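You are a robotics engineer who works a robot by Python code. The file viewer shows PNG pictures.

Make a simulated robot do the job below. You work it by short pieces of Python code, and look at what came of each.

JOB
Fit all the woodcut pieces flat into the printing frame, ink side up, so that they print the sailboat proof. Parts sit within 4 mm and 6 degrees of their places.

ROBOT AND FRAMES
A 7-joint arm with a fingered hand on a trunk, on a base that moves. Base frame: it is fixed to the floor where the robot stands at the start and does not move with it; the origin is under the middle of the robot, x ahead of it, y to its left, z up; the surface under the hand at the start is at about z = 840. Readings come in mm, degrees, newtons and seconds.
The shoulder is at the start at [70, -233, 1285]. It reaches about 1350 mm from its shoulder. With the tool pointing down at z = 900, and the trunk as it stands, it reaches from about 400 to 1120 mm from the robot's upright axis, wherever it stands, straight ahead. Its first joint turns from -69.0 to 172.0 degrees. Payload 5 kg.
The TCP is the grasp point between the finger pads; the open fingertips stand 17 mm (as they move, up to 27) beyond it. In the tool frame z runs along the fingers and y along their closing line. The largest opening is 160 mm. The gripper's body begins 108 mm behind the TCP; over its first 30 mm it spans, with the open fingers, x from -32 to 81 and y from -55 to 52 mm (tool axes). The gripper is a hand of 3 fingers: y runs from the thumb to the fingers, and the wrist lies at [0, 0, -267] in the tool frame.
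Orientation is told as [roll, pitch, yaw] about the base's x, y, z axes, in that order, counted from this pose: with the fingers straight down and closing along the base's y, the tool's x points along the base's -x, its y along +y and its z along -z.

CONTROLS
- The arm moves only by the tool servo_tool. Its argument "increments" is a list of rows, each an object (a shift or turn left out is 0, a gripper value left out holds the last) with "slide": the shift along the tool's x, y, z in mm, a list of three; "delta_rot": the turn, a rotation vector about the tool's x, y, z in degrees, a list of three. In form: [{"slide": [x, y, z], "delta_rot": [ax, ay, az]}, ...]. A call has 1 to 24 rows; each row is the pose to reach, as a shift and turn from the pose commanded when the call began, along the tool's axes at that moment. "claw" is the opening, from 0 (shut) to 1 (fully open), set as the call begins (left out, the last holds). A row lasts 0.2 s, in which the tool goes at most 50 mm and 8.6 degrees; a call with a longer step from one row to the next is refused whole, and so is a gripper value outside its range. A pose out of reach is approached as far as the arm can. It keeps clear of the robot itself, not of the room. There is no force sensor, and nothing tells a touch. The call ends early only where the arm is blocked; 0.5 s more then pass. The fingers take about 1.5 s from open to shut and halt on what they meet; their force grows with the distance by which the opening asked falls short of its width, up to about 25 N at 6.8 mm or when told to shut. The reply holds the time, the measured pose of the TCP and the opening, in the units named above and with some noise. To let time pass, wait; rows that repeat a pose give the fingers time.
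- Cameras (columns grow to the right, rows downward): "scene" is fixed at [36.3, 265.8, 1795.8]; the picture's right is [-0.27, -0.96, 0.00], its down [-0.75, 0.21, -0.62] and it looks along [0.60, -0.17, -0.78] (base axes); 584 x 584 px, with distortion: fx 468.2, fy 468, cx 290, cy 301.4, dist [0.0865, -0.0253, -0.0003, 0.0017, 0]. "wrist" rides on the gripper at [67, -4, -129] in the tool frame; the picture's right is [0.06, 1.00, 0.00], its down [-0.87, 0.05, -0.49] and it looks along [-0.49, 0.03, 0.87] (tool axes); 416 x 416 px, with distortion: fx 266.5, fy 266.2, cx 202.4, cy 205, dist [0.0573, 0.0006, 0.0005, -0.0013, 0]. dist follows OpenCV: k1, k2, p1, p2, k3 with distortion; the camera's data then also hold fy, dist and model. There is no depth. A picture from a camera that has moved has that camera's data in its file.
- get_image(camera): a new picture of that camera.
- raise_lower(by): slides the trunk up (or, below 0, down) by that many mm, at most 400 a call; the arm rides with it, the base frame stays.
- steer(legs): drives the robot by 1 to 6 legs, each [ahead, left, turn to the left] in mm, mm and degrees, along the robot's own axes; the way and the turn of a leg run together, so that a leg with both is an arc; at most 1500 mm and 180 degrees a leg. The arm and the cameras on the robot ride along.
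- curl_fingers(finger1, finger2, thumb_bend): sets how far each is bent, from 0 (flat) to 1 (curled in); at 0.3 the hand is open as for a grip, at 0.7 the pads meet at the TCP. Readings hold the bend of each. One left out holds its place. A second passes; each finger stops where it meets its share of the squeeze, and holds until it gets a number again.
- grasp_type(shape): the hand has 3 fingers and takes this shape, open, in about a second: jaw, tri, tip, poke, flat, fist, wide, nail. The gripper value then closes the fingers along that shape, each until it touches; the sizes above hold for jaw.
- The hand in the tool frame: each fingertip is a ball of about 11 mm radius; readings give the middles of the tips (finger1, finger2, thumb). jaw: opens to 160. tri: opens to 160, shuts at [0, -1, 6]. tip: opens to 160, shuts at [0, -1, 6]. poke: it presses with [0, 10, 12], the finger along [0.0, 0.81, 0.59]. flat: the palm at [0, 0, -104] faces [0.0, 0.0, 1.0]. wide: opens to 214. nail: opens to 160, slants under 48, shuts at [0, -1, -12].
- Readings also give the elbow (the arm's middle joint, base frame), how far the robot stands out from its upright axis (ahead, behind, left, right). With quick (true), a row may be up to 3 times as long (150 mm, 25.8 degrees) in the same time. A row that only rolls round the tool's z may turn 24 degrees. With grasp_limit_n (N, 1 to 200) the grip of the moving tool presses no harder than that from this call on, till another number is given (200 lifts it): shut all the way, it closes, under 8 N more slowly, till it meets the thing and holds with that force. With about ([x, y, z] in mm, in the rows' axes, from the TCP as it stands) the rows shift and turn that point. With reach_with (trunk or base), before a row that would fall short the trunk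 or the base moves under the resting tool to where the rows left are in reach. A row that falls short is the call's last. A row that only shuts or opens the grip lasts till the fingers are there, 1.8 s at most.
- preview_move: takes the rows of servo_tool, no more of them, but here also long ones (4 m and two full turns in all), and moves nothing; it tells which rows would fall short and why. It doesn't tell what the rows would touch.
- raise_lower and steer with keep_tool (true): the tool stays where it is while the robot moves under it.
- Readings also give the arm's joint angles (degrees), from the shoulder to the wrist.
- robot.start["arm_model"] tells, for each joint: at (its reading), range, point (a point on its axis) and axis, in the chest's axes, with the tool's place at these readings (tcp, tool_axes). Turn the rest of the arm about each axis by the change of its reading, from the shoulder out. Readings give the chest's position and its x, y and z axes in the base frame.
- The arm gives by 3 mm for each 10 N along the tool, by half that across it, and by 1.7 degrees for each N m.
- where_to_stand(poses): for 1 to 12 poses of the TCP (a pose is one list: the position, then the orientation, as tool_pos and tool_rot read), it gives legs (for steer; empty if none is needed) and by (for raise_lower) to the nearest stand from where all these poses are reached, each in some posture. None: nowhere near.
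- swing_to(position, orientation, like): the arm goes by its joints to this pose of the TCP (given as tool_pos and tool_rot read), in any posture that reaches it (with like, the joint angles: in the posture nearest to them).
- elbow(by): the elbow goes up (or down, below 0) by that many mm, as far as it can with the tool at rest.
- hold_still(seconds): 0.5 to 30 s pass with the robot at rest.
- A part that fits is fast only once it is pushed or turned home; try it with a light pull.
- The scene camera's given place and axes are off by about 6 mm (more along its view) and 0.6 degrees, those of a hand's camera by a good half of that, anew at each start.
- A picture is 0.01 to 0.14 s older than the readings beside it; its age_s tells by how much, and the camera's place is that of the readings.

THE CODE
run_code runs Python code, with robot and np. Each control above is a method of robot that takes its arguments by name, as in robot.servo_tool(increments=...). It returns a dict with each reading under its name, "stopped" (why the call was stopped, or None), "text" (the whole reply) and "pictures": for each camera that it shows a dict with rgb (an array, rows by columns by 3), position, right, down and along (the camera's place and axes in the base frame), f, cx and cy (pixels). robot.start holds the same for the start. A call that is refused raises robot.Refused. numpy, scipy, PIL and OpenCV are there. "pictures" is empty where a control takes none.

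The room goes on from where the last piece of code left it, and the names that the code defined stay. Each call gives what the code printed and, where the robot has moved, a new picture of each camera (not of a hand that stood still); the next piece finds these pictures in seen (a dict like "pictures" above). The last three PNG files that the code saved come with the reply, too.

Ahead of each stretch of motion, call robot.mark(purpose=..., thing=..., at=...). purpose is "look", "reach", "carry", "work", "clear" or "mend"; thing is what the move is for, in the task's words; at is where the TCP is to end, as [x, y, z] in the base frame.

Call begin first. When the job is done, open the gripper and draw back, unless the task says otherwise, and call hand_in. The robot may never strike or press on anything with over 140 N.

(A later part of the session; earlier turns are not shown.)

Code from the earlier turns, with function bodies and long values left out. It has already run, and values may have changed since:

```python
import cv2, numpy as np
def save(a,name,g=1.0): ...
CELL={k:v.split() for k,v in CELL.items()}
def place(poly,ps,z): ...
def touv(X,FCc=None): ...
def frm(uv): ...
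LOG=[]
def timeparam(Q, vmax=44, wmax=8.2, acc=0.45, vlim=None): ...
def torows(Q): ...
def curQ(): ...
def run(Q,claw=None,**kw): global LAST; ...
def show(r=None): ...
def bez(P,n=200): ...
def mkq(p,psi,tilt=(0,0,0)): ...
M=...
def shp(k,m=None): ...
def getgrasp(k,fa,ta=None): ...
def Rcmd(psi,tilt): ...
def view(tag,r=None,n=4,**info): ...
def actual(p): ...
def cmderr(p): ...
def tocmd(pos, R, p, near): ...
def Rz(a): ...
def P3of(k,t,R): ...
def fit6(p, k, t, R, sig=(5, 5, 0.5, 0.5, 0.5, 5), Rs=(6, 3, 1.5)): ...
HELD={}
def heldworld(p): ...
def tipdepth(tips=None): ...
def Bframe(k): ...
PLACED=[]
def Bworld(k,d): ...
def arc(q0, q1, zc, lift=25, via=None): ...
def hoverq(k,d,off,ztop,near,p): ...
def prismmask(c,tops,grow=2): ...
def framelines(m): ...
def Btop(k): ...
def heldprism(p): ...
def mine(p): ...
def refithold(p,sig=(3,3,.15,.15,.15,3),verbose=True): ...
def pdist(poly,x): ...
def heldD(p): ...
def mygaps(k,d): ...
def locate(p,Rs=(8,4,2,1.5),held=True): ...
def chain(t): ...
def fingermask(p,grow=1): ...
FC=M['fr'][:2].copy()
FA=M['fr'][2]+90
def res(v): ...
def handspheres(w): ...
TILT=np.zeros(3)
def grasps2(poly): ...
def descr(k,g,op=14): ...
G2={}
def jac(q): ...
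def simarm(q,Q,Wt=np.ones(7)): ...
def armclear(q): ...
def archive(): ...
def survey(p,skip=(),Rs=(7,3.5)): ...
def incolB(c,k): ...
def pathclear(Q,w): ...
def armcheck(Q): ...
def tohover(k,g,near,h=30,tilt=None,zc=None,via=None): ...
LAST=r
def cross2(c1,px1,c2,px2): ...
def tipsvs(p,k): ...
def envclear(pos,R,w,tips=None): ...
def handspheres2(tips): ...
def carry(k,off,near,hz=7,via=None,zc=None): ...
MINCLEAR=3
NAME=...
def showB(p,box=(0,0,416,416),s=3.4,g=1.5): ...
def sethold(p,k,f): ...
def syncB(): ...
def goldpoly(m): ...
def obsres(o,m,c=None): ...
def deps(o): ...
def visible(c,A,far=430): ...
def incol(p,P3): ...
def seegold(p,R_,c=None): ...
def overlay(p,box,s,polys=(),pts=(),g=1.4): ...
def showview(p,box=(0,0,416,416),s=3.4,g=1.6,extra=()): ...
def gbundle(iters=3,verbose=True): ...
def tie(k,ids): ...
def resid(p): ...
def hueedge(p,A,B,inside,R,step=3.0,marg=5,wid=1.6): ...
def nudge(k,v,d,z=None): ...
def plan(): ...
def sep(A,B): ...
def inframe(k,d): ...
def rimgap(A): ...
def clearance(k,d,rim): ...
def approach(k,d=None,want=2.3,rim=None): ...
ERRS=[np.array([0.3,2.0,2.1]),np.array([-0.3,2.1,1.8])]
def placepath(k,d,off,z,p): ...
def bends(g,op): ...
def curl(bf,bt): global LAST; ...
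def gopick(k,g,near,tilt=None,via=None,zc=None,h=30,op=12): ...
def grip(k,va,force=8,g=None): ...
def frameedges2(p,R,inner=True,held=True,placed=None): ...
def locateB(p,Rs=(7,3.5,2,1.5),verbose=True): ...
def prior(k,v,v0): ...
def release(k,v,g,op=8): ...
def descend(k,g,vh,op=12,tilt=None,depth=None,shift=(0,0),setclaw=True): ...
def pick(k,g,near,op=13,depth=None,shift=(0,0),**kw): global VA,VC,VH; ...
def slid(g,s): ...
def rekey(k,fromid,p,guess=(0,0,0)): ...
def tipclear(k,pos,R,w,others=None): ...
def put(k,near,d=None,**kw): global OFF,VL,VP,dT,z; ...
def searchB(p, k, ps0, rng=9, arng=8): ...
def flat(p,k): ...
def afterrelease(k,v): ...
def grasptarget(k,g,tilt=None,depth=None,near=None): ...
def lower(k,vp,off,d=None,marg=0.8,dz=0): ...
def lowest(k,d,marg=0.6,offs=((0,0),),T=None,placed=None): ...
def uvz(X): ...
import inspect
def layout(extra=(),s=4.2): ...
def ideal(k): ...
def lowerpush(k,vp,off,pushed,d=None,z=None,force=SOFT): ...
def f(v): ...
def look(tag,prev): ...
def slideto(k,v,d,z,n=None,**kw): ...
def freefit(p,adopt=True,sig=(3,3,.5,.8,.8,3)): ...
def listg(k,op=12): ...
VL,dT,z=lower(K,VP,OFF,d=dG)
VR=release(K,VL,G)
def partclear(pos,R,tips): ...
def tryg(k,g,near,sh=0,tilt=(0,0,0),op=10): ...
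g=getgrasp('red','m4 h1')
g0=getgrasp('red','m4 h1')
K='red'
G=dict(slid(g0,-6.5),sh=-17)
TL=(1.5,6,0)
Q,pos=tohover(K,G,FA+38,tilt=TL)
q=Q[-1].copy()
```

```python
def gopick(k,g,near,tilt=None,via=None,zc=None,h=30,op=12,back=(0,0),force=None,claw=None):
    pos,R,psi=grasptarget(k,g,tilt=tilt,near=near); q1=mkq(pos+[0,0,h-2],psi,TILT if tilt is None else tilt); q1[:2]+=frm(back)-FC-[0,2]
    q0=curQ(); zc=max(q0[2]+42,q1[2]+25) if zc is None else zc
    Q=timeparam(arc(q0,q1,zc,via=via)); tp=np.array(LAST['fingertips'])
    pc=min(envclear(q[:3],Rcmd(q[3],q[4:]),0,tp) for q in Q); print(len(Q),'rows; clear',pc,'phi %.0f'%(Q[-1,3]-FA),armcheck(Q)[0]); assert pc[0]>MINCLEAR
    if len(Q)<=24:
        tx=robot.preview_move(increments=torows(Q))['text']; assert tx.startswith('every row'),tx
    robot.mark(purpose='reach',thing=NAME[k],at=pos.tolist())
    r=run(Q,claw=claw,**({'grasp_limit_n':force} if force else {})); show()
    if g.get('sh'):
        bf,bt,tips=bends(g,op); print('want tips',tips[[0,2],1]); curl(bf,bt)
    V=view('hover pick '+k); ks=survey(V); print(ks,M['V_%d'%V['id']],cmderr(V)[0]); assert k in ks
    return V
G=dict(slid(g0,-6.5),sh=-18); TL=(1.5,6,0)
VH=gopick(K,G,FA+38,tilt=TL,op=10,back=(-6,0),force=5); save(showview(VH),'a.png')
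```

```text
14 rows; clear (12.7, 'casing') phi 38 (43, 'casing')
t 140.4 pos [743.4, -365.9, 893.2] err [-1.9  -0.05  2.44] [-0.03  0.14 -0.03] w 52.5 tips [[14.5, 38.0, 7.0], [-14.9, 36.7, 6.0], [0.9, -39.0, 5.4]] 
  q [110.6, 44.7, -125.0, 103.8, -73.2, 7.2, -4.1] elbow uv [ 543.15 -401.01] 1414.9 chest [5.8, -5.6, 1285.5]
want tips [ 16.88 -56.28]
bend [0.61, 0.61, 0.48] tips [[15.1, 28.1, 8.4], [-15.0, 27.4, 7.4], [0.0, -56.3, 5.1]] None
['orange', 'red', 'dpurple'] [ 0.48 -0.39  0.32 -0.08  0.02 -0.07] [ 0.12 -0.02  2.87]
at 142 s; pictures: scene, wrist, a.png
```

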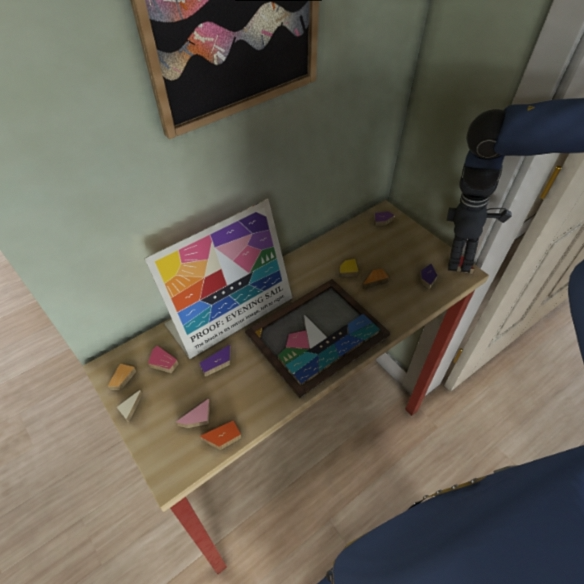

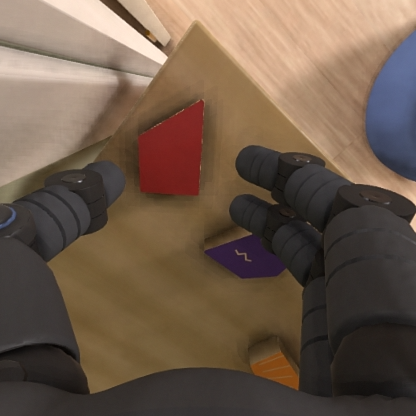

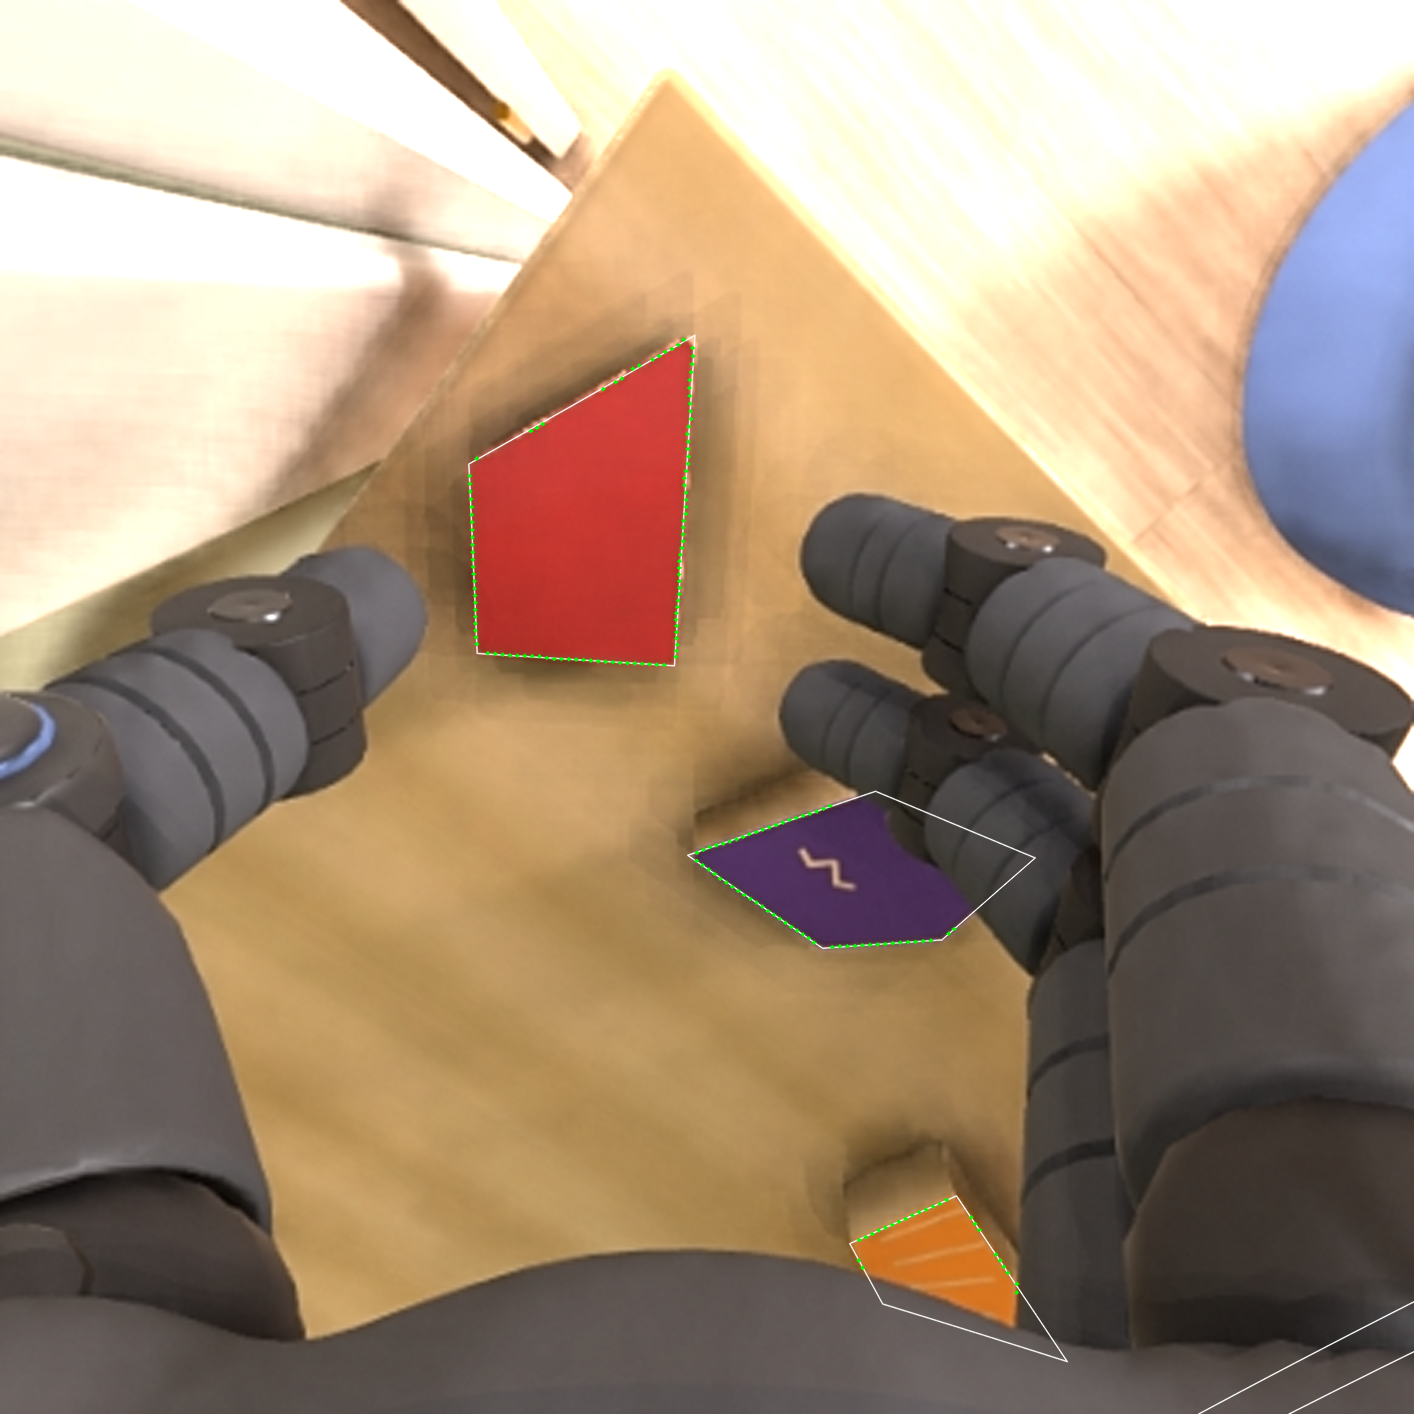

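```python
def descend(k,g,vh,op=12,tilt=None,depth=None,shift=(0,0),setclaw=True,**kw):
    pos,R,psi=grasptarget(k,g,tilt=tilt,depth=depth); pos=pos+R@np.r_[shift,0]; q1=tocmd(pos,R,vh,psi); q0=curQ()
    e=cmderr(vh)[0]; q1[:3]+=(e-[-0.3,2.0,2.0])*[.5,.5,.7]
    qm=q1.copy(); qm[2]+=0.75*(q0[2]-q1[2])
    if g.get('sh'): setclaw=False; print('clear',envclear(pos,R,0,np.array(LAST['fingertips'])))
    else: print('clear',envclear(pos,R,g['w']+op),tipclear(k,pos,R,g['w']+op))
    want=g['w']+op+1.0; sym=LAST['shape']!='fingers'; change=abs(want-1-LAST['grip_width'])
    C=bez([q0,qm,qm,qm,q1]); vl=np.where(q0[2]-C[:,2]<9,5,13) if setclaw and (not sym or change>16) else None
    Q=timeparam(C,vmax=13,acc=.6,vlim=vl)
    r=run(Q,claw=want/160 if setclaw and (change>3.0 or not sym) else None,**kw)
    V=view('at '+k); M['V_%d'%V['id']][:]=M['V_%d'%vh['id']]; survey(V,Rs=(6,3))
    dep,cl=tipsvs(V,k); print('t',r['t'],'w',r['grip_width'],r['shape'],'err',R.T@(actual(V)[0]-pos),'depth',dep,'side gaps',cl,'cmd err',cmderr(V)[0])
    return V,dep,cl
VA,dep,cl=descend(K,G,VH,op=10,tilt=TL,depth=0.9,shift=(0,0.7),grasp_limit_n=8); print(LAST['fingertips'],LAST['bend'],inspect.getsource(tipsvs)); save(showview(VA),'a.png')
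```

```text
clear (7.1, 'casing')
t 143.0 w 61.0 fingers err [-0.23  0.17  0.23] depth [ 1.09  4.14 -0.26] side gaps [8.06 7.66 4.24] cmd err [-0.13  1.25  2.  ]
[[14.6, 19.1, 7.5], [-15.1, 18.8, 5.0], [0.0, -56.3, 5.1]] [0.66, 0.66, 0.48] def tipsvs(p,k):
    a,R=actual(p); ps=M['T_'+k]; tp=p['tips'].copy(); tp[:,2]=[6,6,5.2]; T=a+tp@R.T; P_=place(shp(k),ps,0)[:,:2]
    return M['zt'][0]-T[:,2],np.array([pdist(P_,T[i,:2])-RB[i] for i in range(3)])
at 143 s; pictures: scene, wrist, a.png
```

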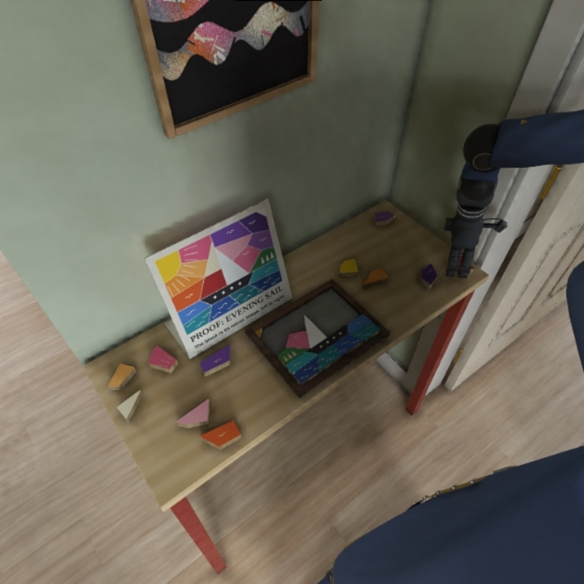

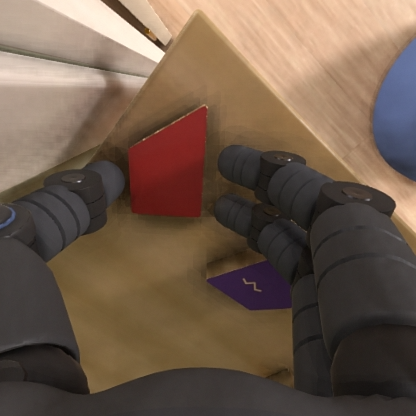

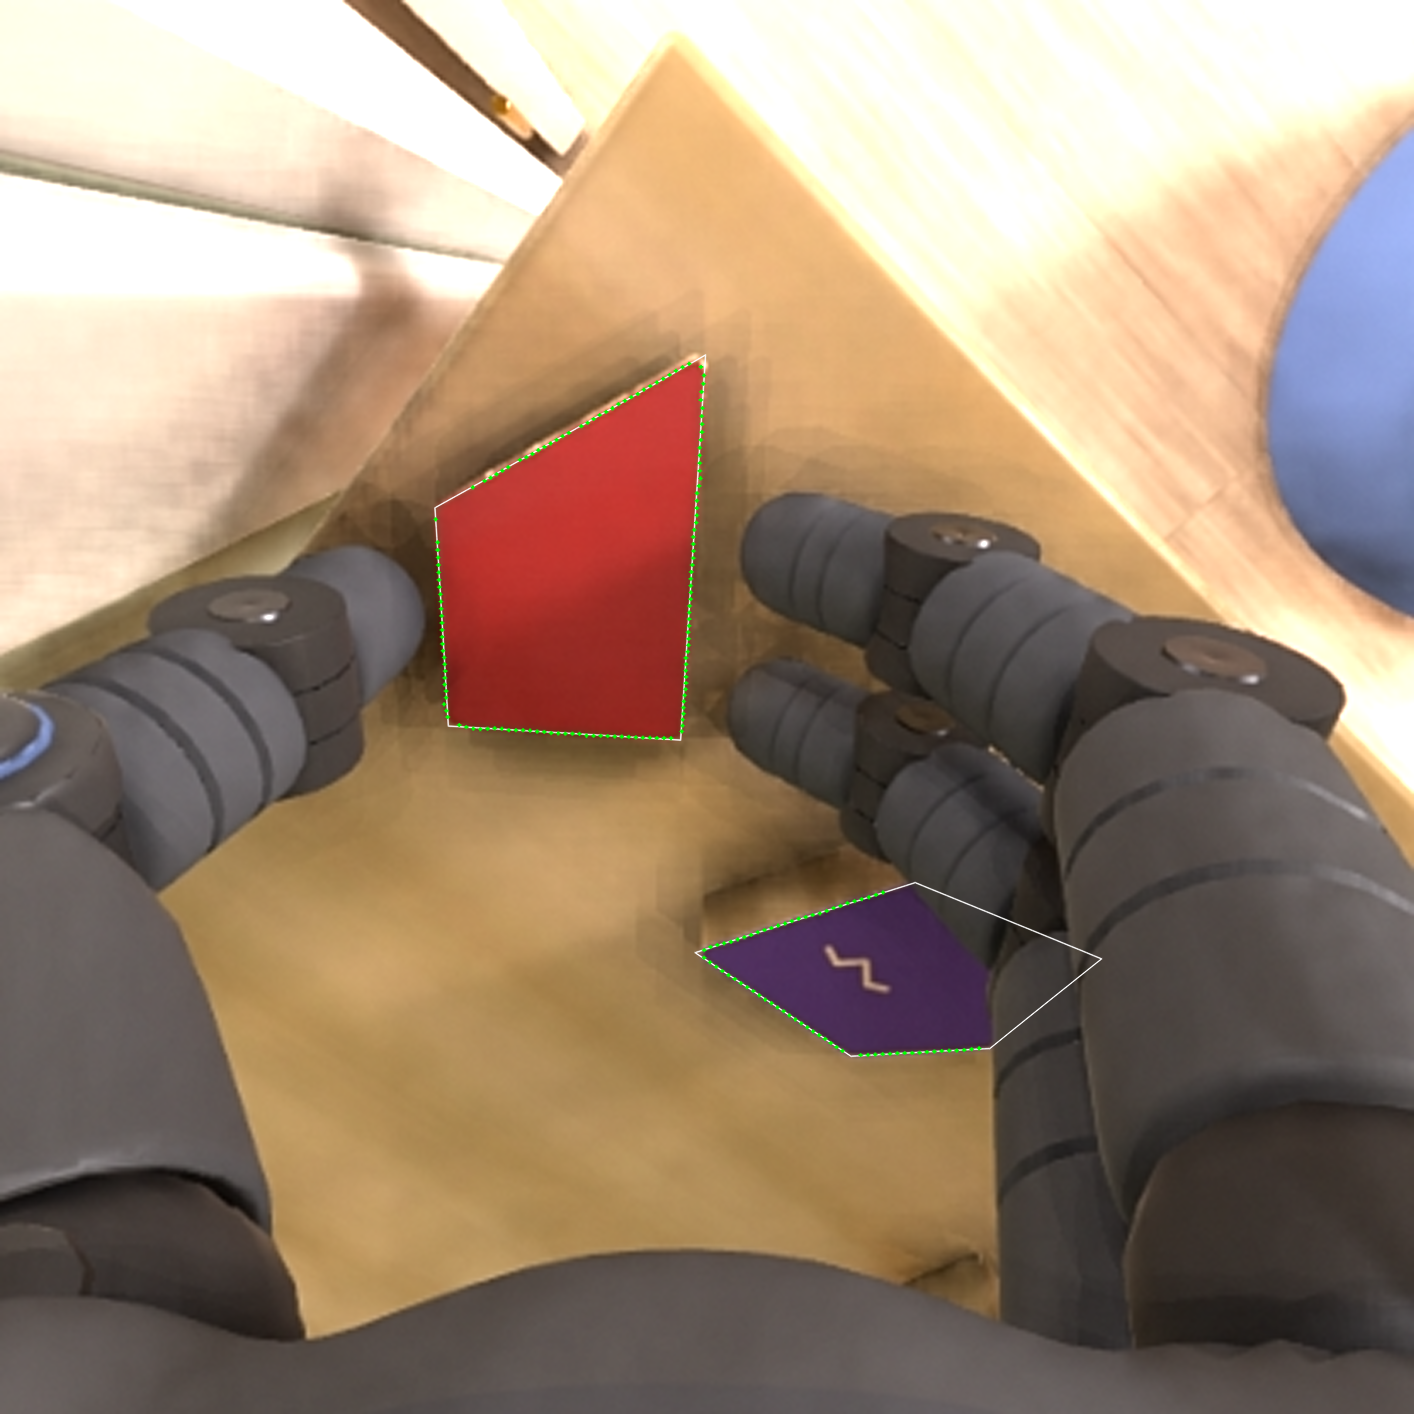

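```python
def grip(k,va,force=8,g=None,bend=None):
    if bend is not None: r=curl(*bend)
    else: r=run(curQ()[None],claw=0,grasp_limit_n=force)
    V=look('closed '+k,va)
    ks=survey(V,skip=(k,),Rs=(3,))
    ps=M['T_'+k]; f=fit6(V,k,np.r_[ps[:2],M['zt'][0]],Rz(ps[2]),sig=(6,6,.35,.4,.4,8),Rs=(9,5,2.5,1.5))
    sethold(V,k,f)
    print('w',r['grip_width'],'piece moved',f['v'],'cnt',f['cnt'],'res %.2f'%f['res'],'tips in piece',tipdepth().round(1).tolist(),ks)
    return V
VC=grip(K,VA,bend=(0.682,0.61)); freefit(VC,adopt=False); save(showview(VC,extra=[P3of(K,*heldworld(VC))]),'a.png'); print(LAST['text'])
```

```text
bend [0.67, 0.67, 0.55] tips [[14.7, 18.2, 7.0], [-15.0, 17.2, 7.2], [0.1, -43.4, 5.9]] None
w 46.1 piece moved [-6.57  3.21  0.58 -0.02 -0.43  0.74] cnt [13 30 30 41] res 0.13 tips in piece [[7.4, -29.2, -0.8], [-22.1, -27.6, -3.9], [-6.2, 32.7, -0.2]] ['dpurple']
free fit [-0.11 -0.02  0.02 -0.54 -1.37 -0.03] +- [0.08 0.06 0.33 0.5  0.88 0.12] res 0.09 [13 30 30 41]
t: 144.1
tool_pos: [745.3, -368.2, 862.9]
tool_rot: [-1.7, 5.9, 59.7]
grip_width: 46.1
shape: fingers
bend: [0.67, 0.67, 0.55]
fingertips: [[14.7, 18.2, 7.0], [-15.0, 17.2, 7.2], [0.1, -43.4, 5.9]]
joint angles: [108.8, 44.6, -126.2, 103.2, -70.8, 5.4, -4.3]
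elbow: [474.1, -606.9, 1399.0]
trunk travel left (down, up): [-675.0, 265.0]
robot x, y, heading: [0.1, -2.7, -0.0]
stands out: [830.0, 280.0, 280.0, 712.0]
chest position: [5.0, -5.4, 1283.2]
chest axes: [[1.0, 0.0, -0.0045], [0.0, 1.0, 0.0045], [0.0045, -0.0045, 1.0]]
at 144 s; pictures: scene, wrist, a.png
```

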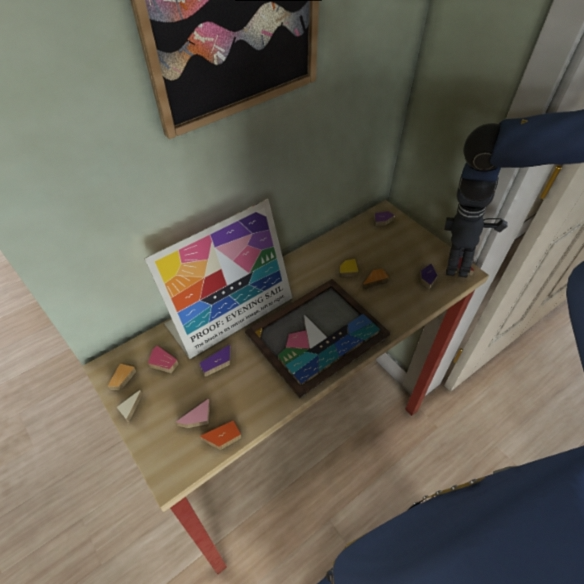

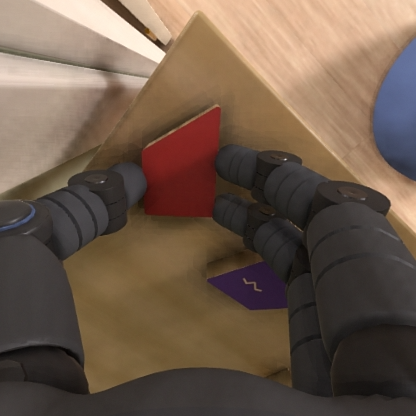

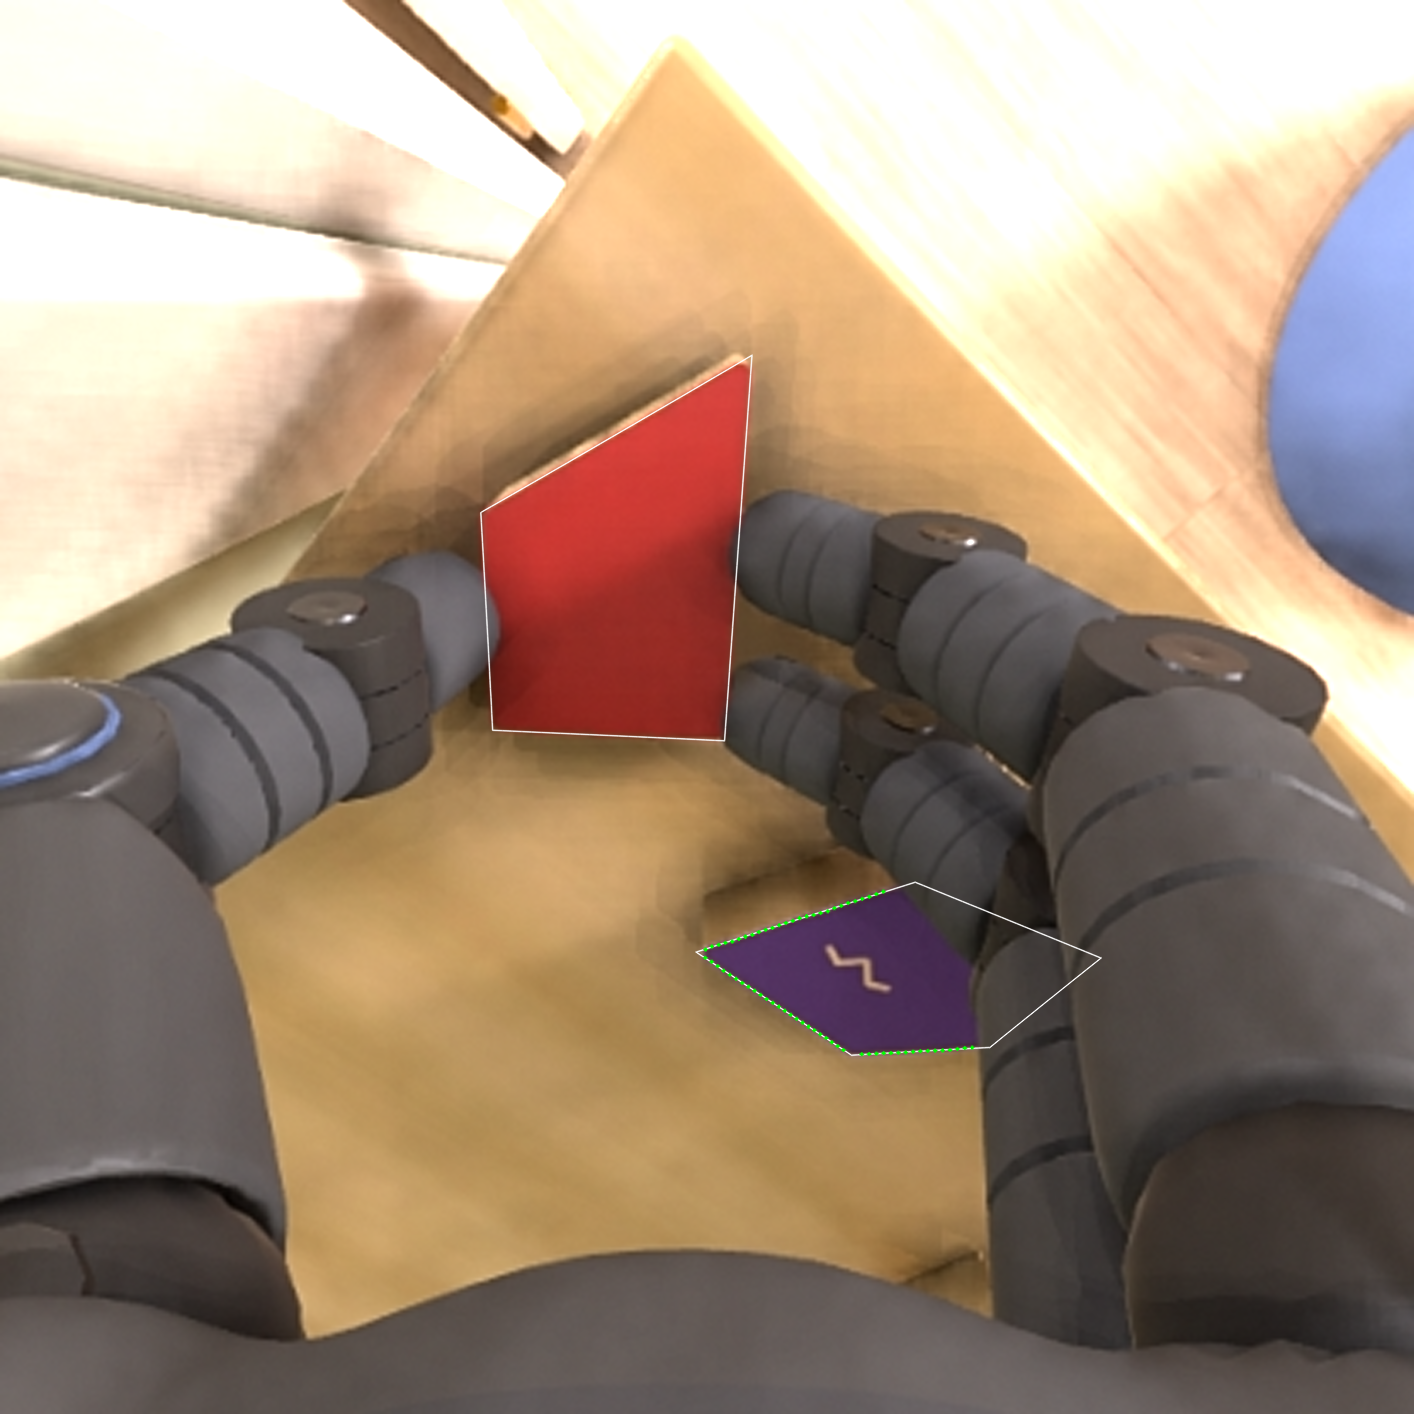

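```python
HELD['tips'][:,2]=[6.8,6.8,5.6]
dG=np.array([-0.5,0.6,0.5]); print(mygaps(K,dG),lowest(K,dG)[0]-M['zb'][0]); OFF=np.array([1.5,1.5])
VP=carry(K,OFF,FA+90); freefit(VP); print(heldD(VP)); save(showB(VP),'b.png'); print({k:Bframe(k).round(1).tolist() for k in PLACED}); print(mygaps(K,dG))
```

```text
[('white', [1.5, 1.4]), ('hull', [1.3, 1.5])] 17.523709417556802
12 rows; clear (33.9, 'casing') phi 89.21910393277079
t 147.0 pos [626.8, 18.6, 892.3] err [-3.23  3.13  0.92] [ 0.13  0.2  -0.16] w 45.9 tips [[14.6, 15.7, 7.0], [-15.0, 17.2, 7.2], [0.1, -43.4, 5.9]] 
  q [107.7, 13.6, -115.6, 116.2, -69.4, 3.9, -11.5] elbow uv [ 339.35 -178.07] 1434.9 chest [6.4, -3.6, 1283.9]
in hand: change [ 0.1  -0.04 -0.07 -0.04 -0.07  0.01] cnt [15 30 27 43] res 0.12
view corr [ 0.26  0.08 -0.09 -0.07 -0.07  0.07] sd [0.12 0.16 0.1 ] seen 10 moved {'teal3': [0.0, 0.2, 0.4]} res 0.11
held (array([-1.87, -1.71, -0.12]), np.float64(24.10984245882696), np.float64(0.08567107480731172)) cmd err [-3.43  3.39  0.74]
free fit [-0.04  0.02 -0.15  0.24 -1.2   0.  ] +- [0.05 0.08 0.33 0.73 0.62 0.12] res 0.07 [15 30 27 43]
tips in piece [[7.5, -29.2, -1.1], [-22.1, -27.7, -4.0], [-6.2, 32.6, -0.8]]
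(array([-1.9 , -1.72, -0.11]), np.float64(24.043377993955687), np.float64(0.7822316277850466))
{'navy': [-1.0, -0.7, -0.1], 'teal3': [-0.7, -1.0, -0.8], 'teal2': [-0.5, 0.1, 1.0], 'blue': [-0.8, 0.7, -0.0], 'teal1': [-0.1, -0.7, 0.1], 'hull': [-2.0, -0.2, 0.7], 'lblue': [-0.6, -0.4, 0.8], 'white': [-1.2, -1.2, 0.9], 'green': [0.6, -0.4, -0.9], 'pink': [-0.2, -0.0, -0.8]}
[('white', [1.4, 1.2]), ('hull', [1.1, 1.3])]
at 147 s; pictures: scene, wrist, b.png
```

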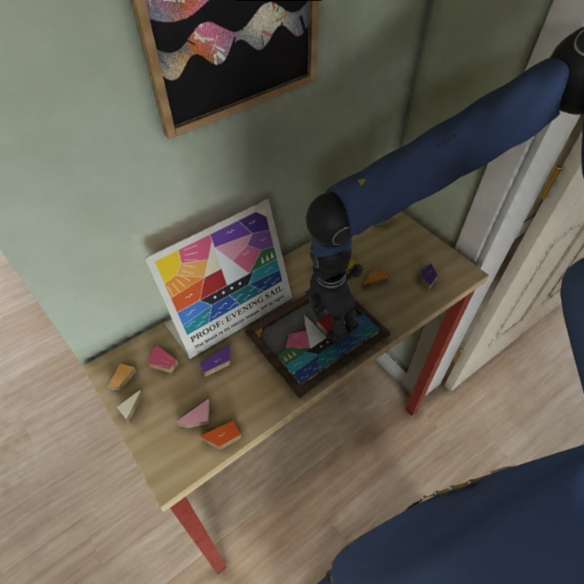

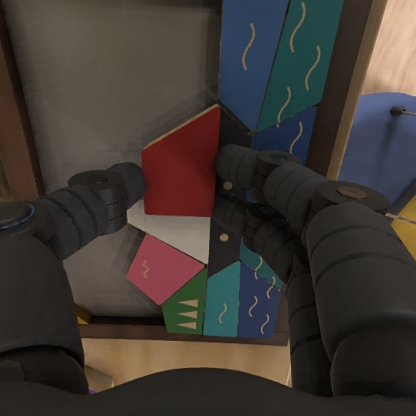

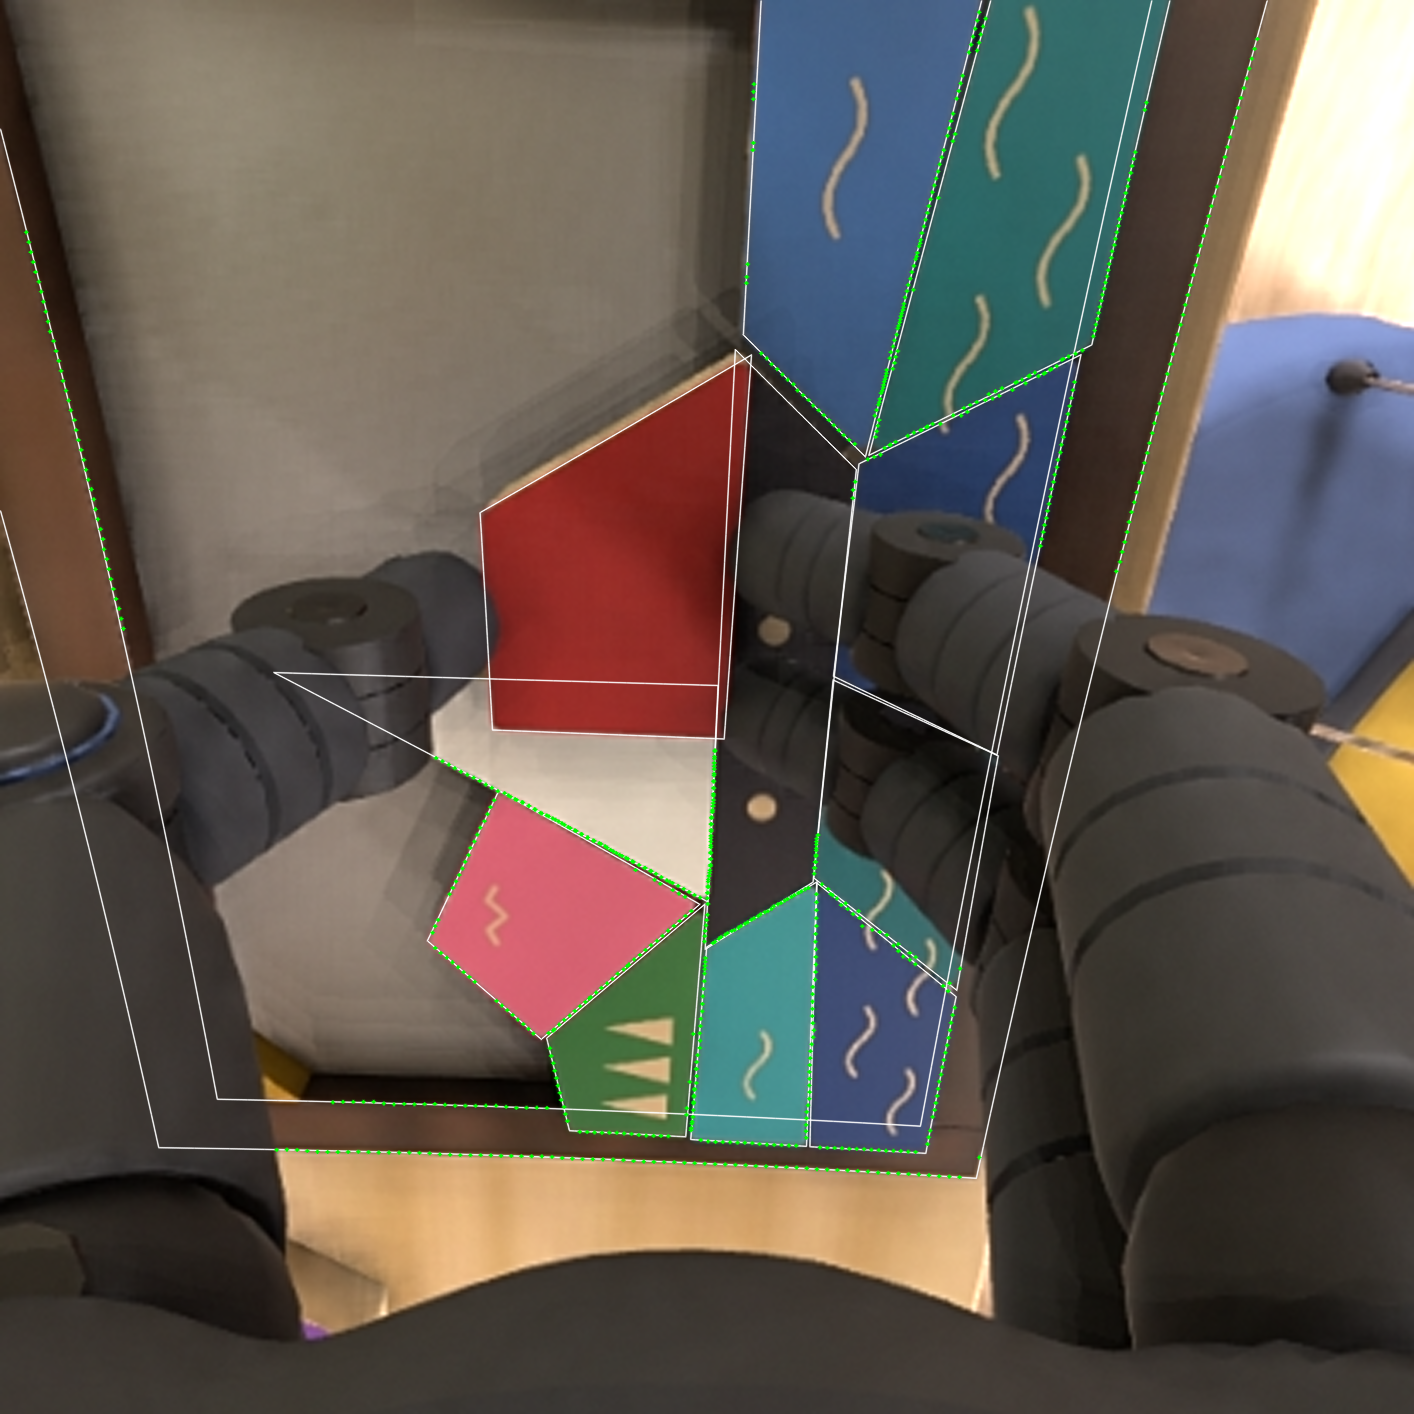

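```python
def placepath(k,d,off,z,p):
    q0=curQ(); e=cmderr(p)[0]; fix=np.r_[(e-np.mean(ERRS[-8:],0))*[.8,.8,.8],0,0,0,0]
    qa,_=hoverq(k,d,off,z,q0[3],p); qb,pos=hoverq(k,d,[0,0],z,q0[3],p); qa=qa+fix*[.4,.4,1,0,0,0,0]; qb=qb+fix
    qu=qa.copy(); qu[2]=q0[2]-0.1*(q0[2]-qa[2]); lat=np.linalg.norm((qa-q0)[:2])
    A=timeparam(bez([q0,qu,qu,qu,qa]),vmax=5.5 if lat>2.5 else 7,acc=.6); n=max(2,int(np.ceil(np.linalg.norm(off)/2.2)))
    s=np.linspace(0,1,n+1)[1:]; s=1-(1-s)**1.4
    return np.r_[A,qa+s[:,None]*(qb-qa)],pos
print(np.round(ERRS,1).tolist())
dG=np.array([-0.3,0.8,0.5]); OFF=np.array([2.5,2.5]); VL,dT,z=lower(K,VP,OFF,d=dG,dz=-0.7); ERRS.append(cmderr(VL)[0]); save(showB(VL),'b.png'); print(LAST['bend'],LAST['fingertips'])
```

```text
[[-0.4, 2.3, 1.4], [-0.4, 2.3, 1.4], [-0.4, 2.3, 1.4], [0.7, 2.5, 2.8], [0.1, 2.0, 2.1]]
target [-0.3  0.8  0.5] [('white', [1.6, 1.4]), ('hull', [1.3, 1.5])] release height 16.3 (hull)
in hand: change [ 0.53  0.11 -0.15 -0.03  0.03 -0.41] cnt [15 30 28 43] res 0.12
view corr [ 0.57 -0.39  0.58 -0.05 -0.07 -0.01] sd [0.11 0.16 0.09] seen 10 moved {'green': [-0.2, 0.2, -0.6]} res 0.12
t 148.4 w 47.4 held (array([ 0.05,  2.57, -0.1 ]), np.float64(16.90076061480977), np.float64(0.3018971933218945)) [('white', [2.3, 1.5]), ('hull', [2.9, 3.7])] cmd err [0.48 2.73 2.39]
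free fit [ 0.02  0.13 -0.59  0.56  0.74 -0.07] +- [0.05 0.09 0.36 0.78 0.62 0.12] res 0.08 [16 30 28 42]
[0.67, 0.67, 0.56] [[14.4, 17.0, 6.6], [-14.9, 16.0, 7.3], [-0.2, -43.7, 5.8]]
at 148 s; pictures: scene, wrist, b.png
```

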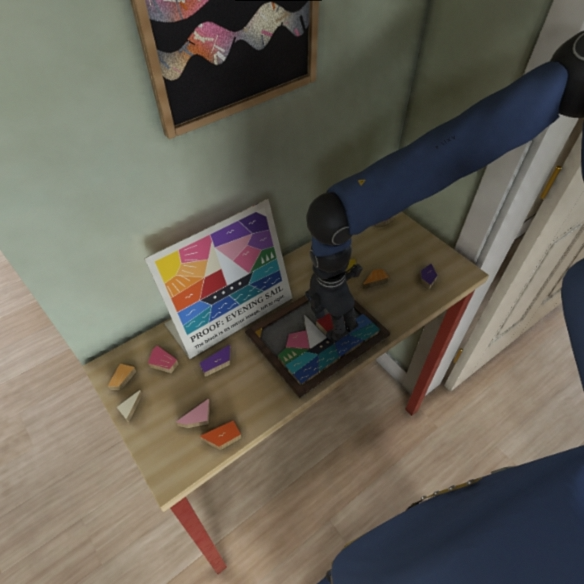

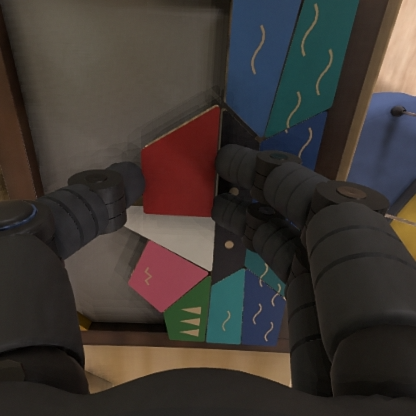

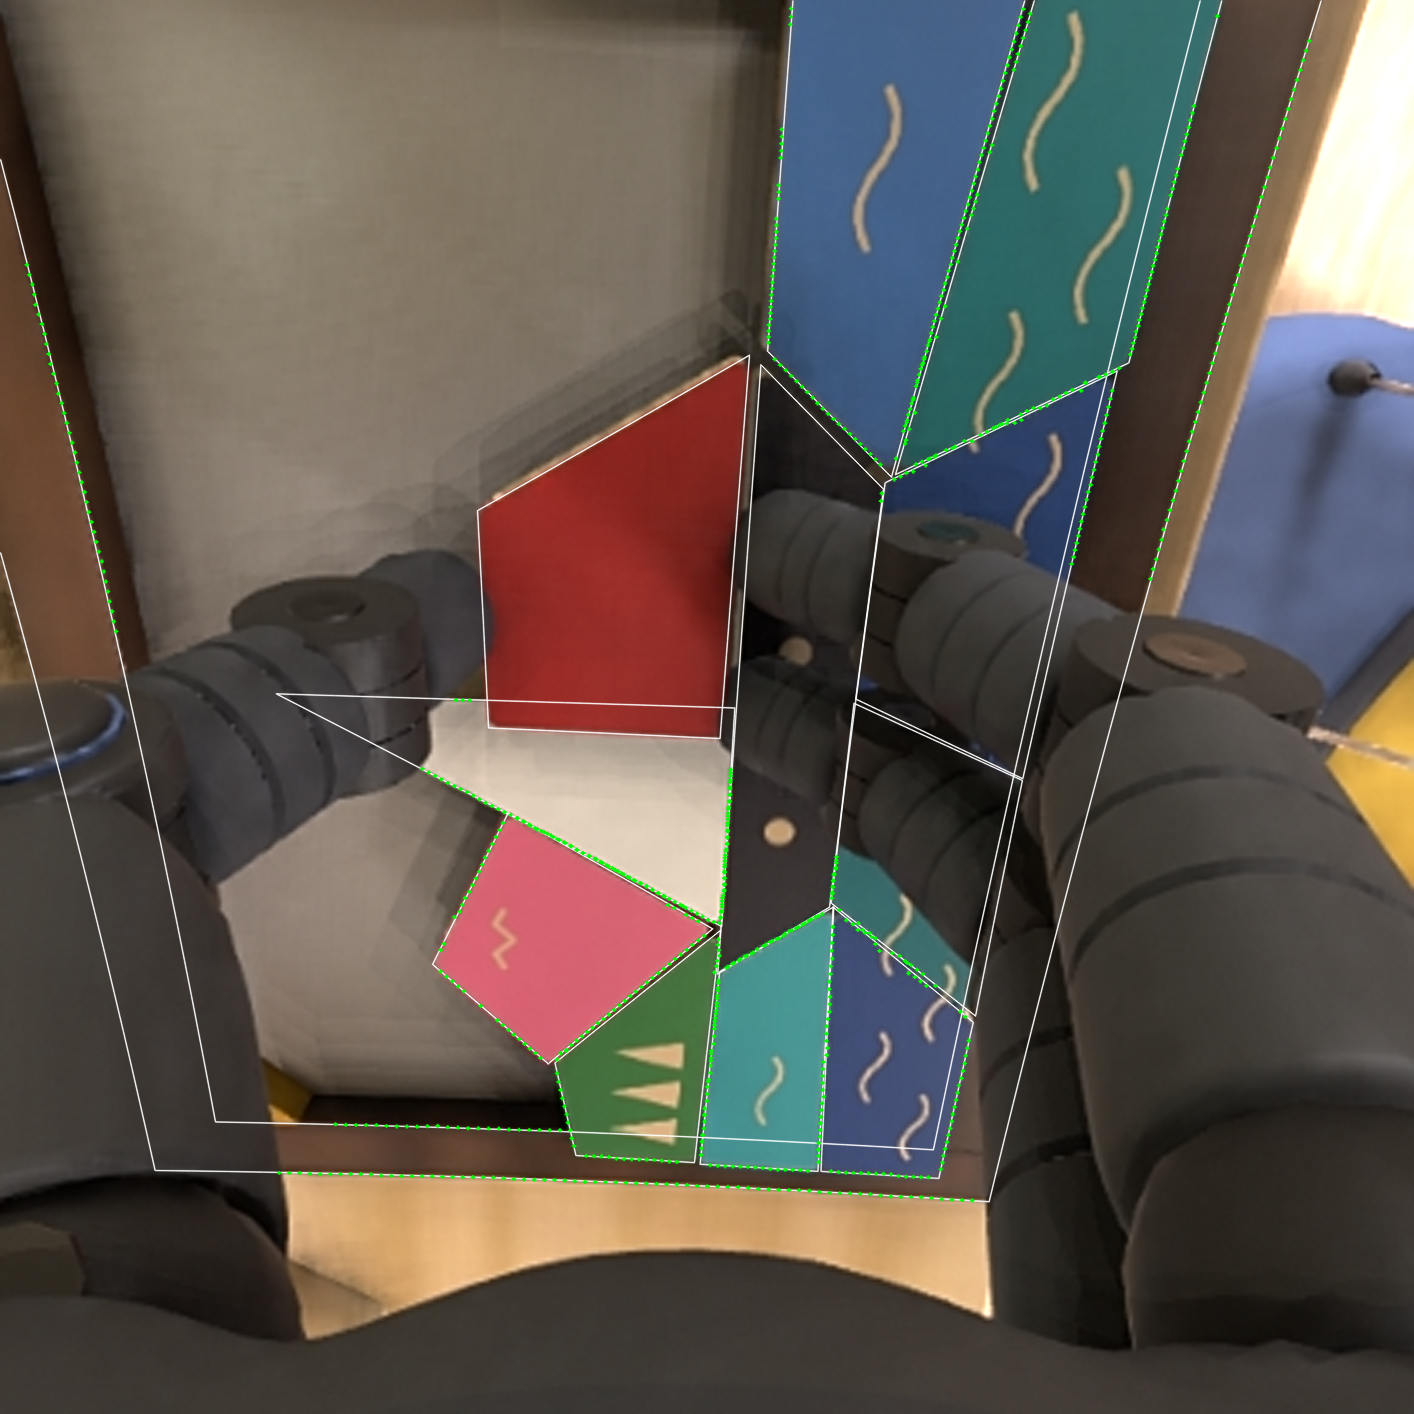

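```python
VL=slideto(K,VL,[-0.3,0.3,0.5],M['zb'][0]+16.7)
dd=heldD(VL); gp=mygaps(K,dd[0])
if min(min(g) for _,g in gp)>0.4:
    VR=release(K,VL,G); save(showB(VR),'b.png')
else: save(showB(VL),'b.png')
```

```text
in hand: change [ 0.01 -0.12 -0.09 -0.03  0.    0.03] cnt [15 30 29 42] res 0.10
view corr [ 0.37  1.48 -0.01 -0.01 -0.09  0.01] sd [0.11 0.16 0.1 ] seen 10 moved {'green': [-0.0, -0.0, -0.4]} res 0.12
t 149.0 w 47.4 held (array([-1.01,  0.22,  0.7 ]), np.float64(17.18217058402479), np.float64(0.3781473004524792)) [('white', [1.0, 0.8]), ('hull', [1.3, 1.0])] cmd err [0.13 3.44 3.03]
free fit [ 0.    0.05 -0.2   0.07  0.26 -0.03] +- [0.05 0.09 0.37 0.8  0.62 0.13] res 0.09 [15 30 30 41]
bend [0.65, 0.66, 0.53] tips [[14.8, 19.6, 6.8], [-14.9, 17.7, 6.2], [0.0, -50.1, 7.1]] None
view corr [ 0.34  1.38 -0.14  0.02 -0.1  -0.  ] sd [0.11 0.15 0.09] seen 11 moved {'white': [-0.2, 0.6, -0.8], 'green': [-0.1, -0.0, -0.4], 'pink': [-0.0, 0.1, 0.6]} res 0.13
red flatness: dz 0.2+-0.5 tilt [ 1.43 -0.3 ] +- [1.14 0.73] [26 28 49 20] res 0.08
red lies at [-0.2   4.58  1.29] shift on release [0.81 4.36 0.59] [('white', [2.2, 2.9]), ('hull', [5.7, 5.0])]
at 150 s; pictures: scene, wrist, b.png
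```

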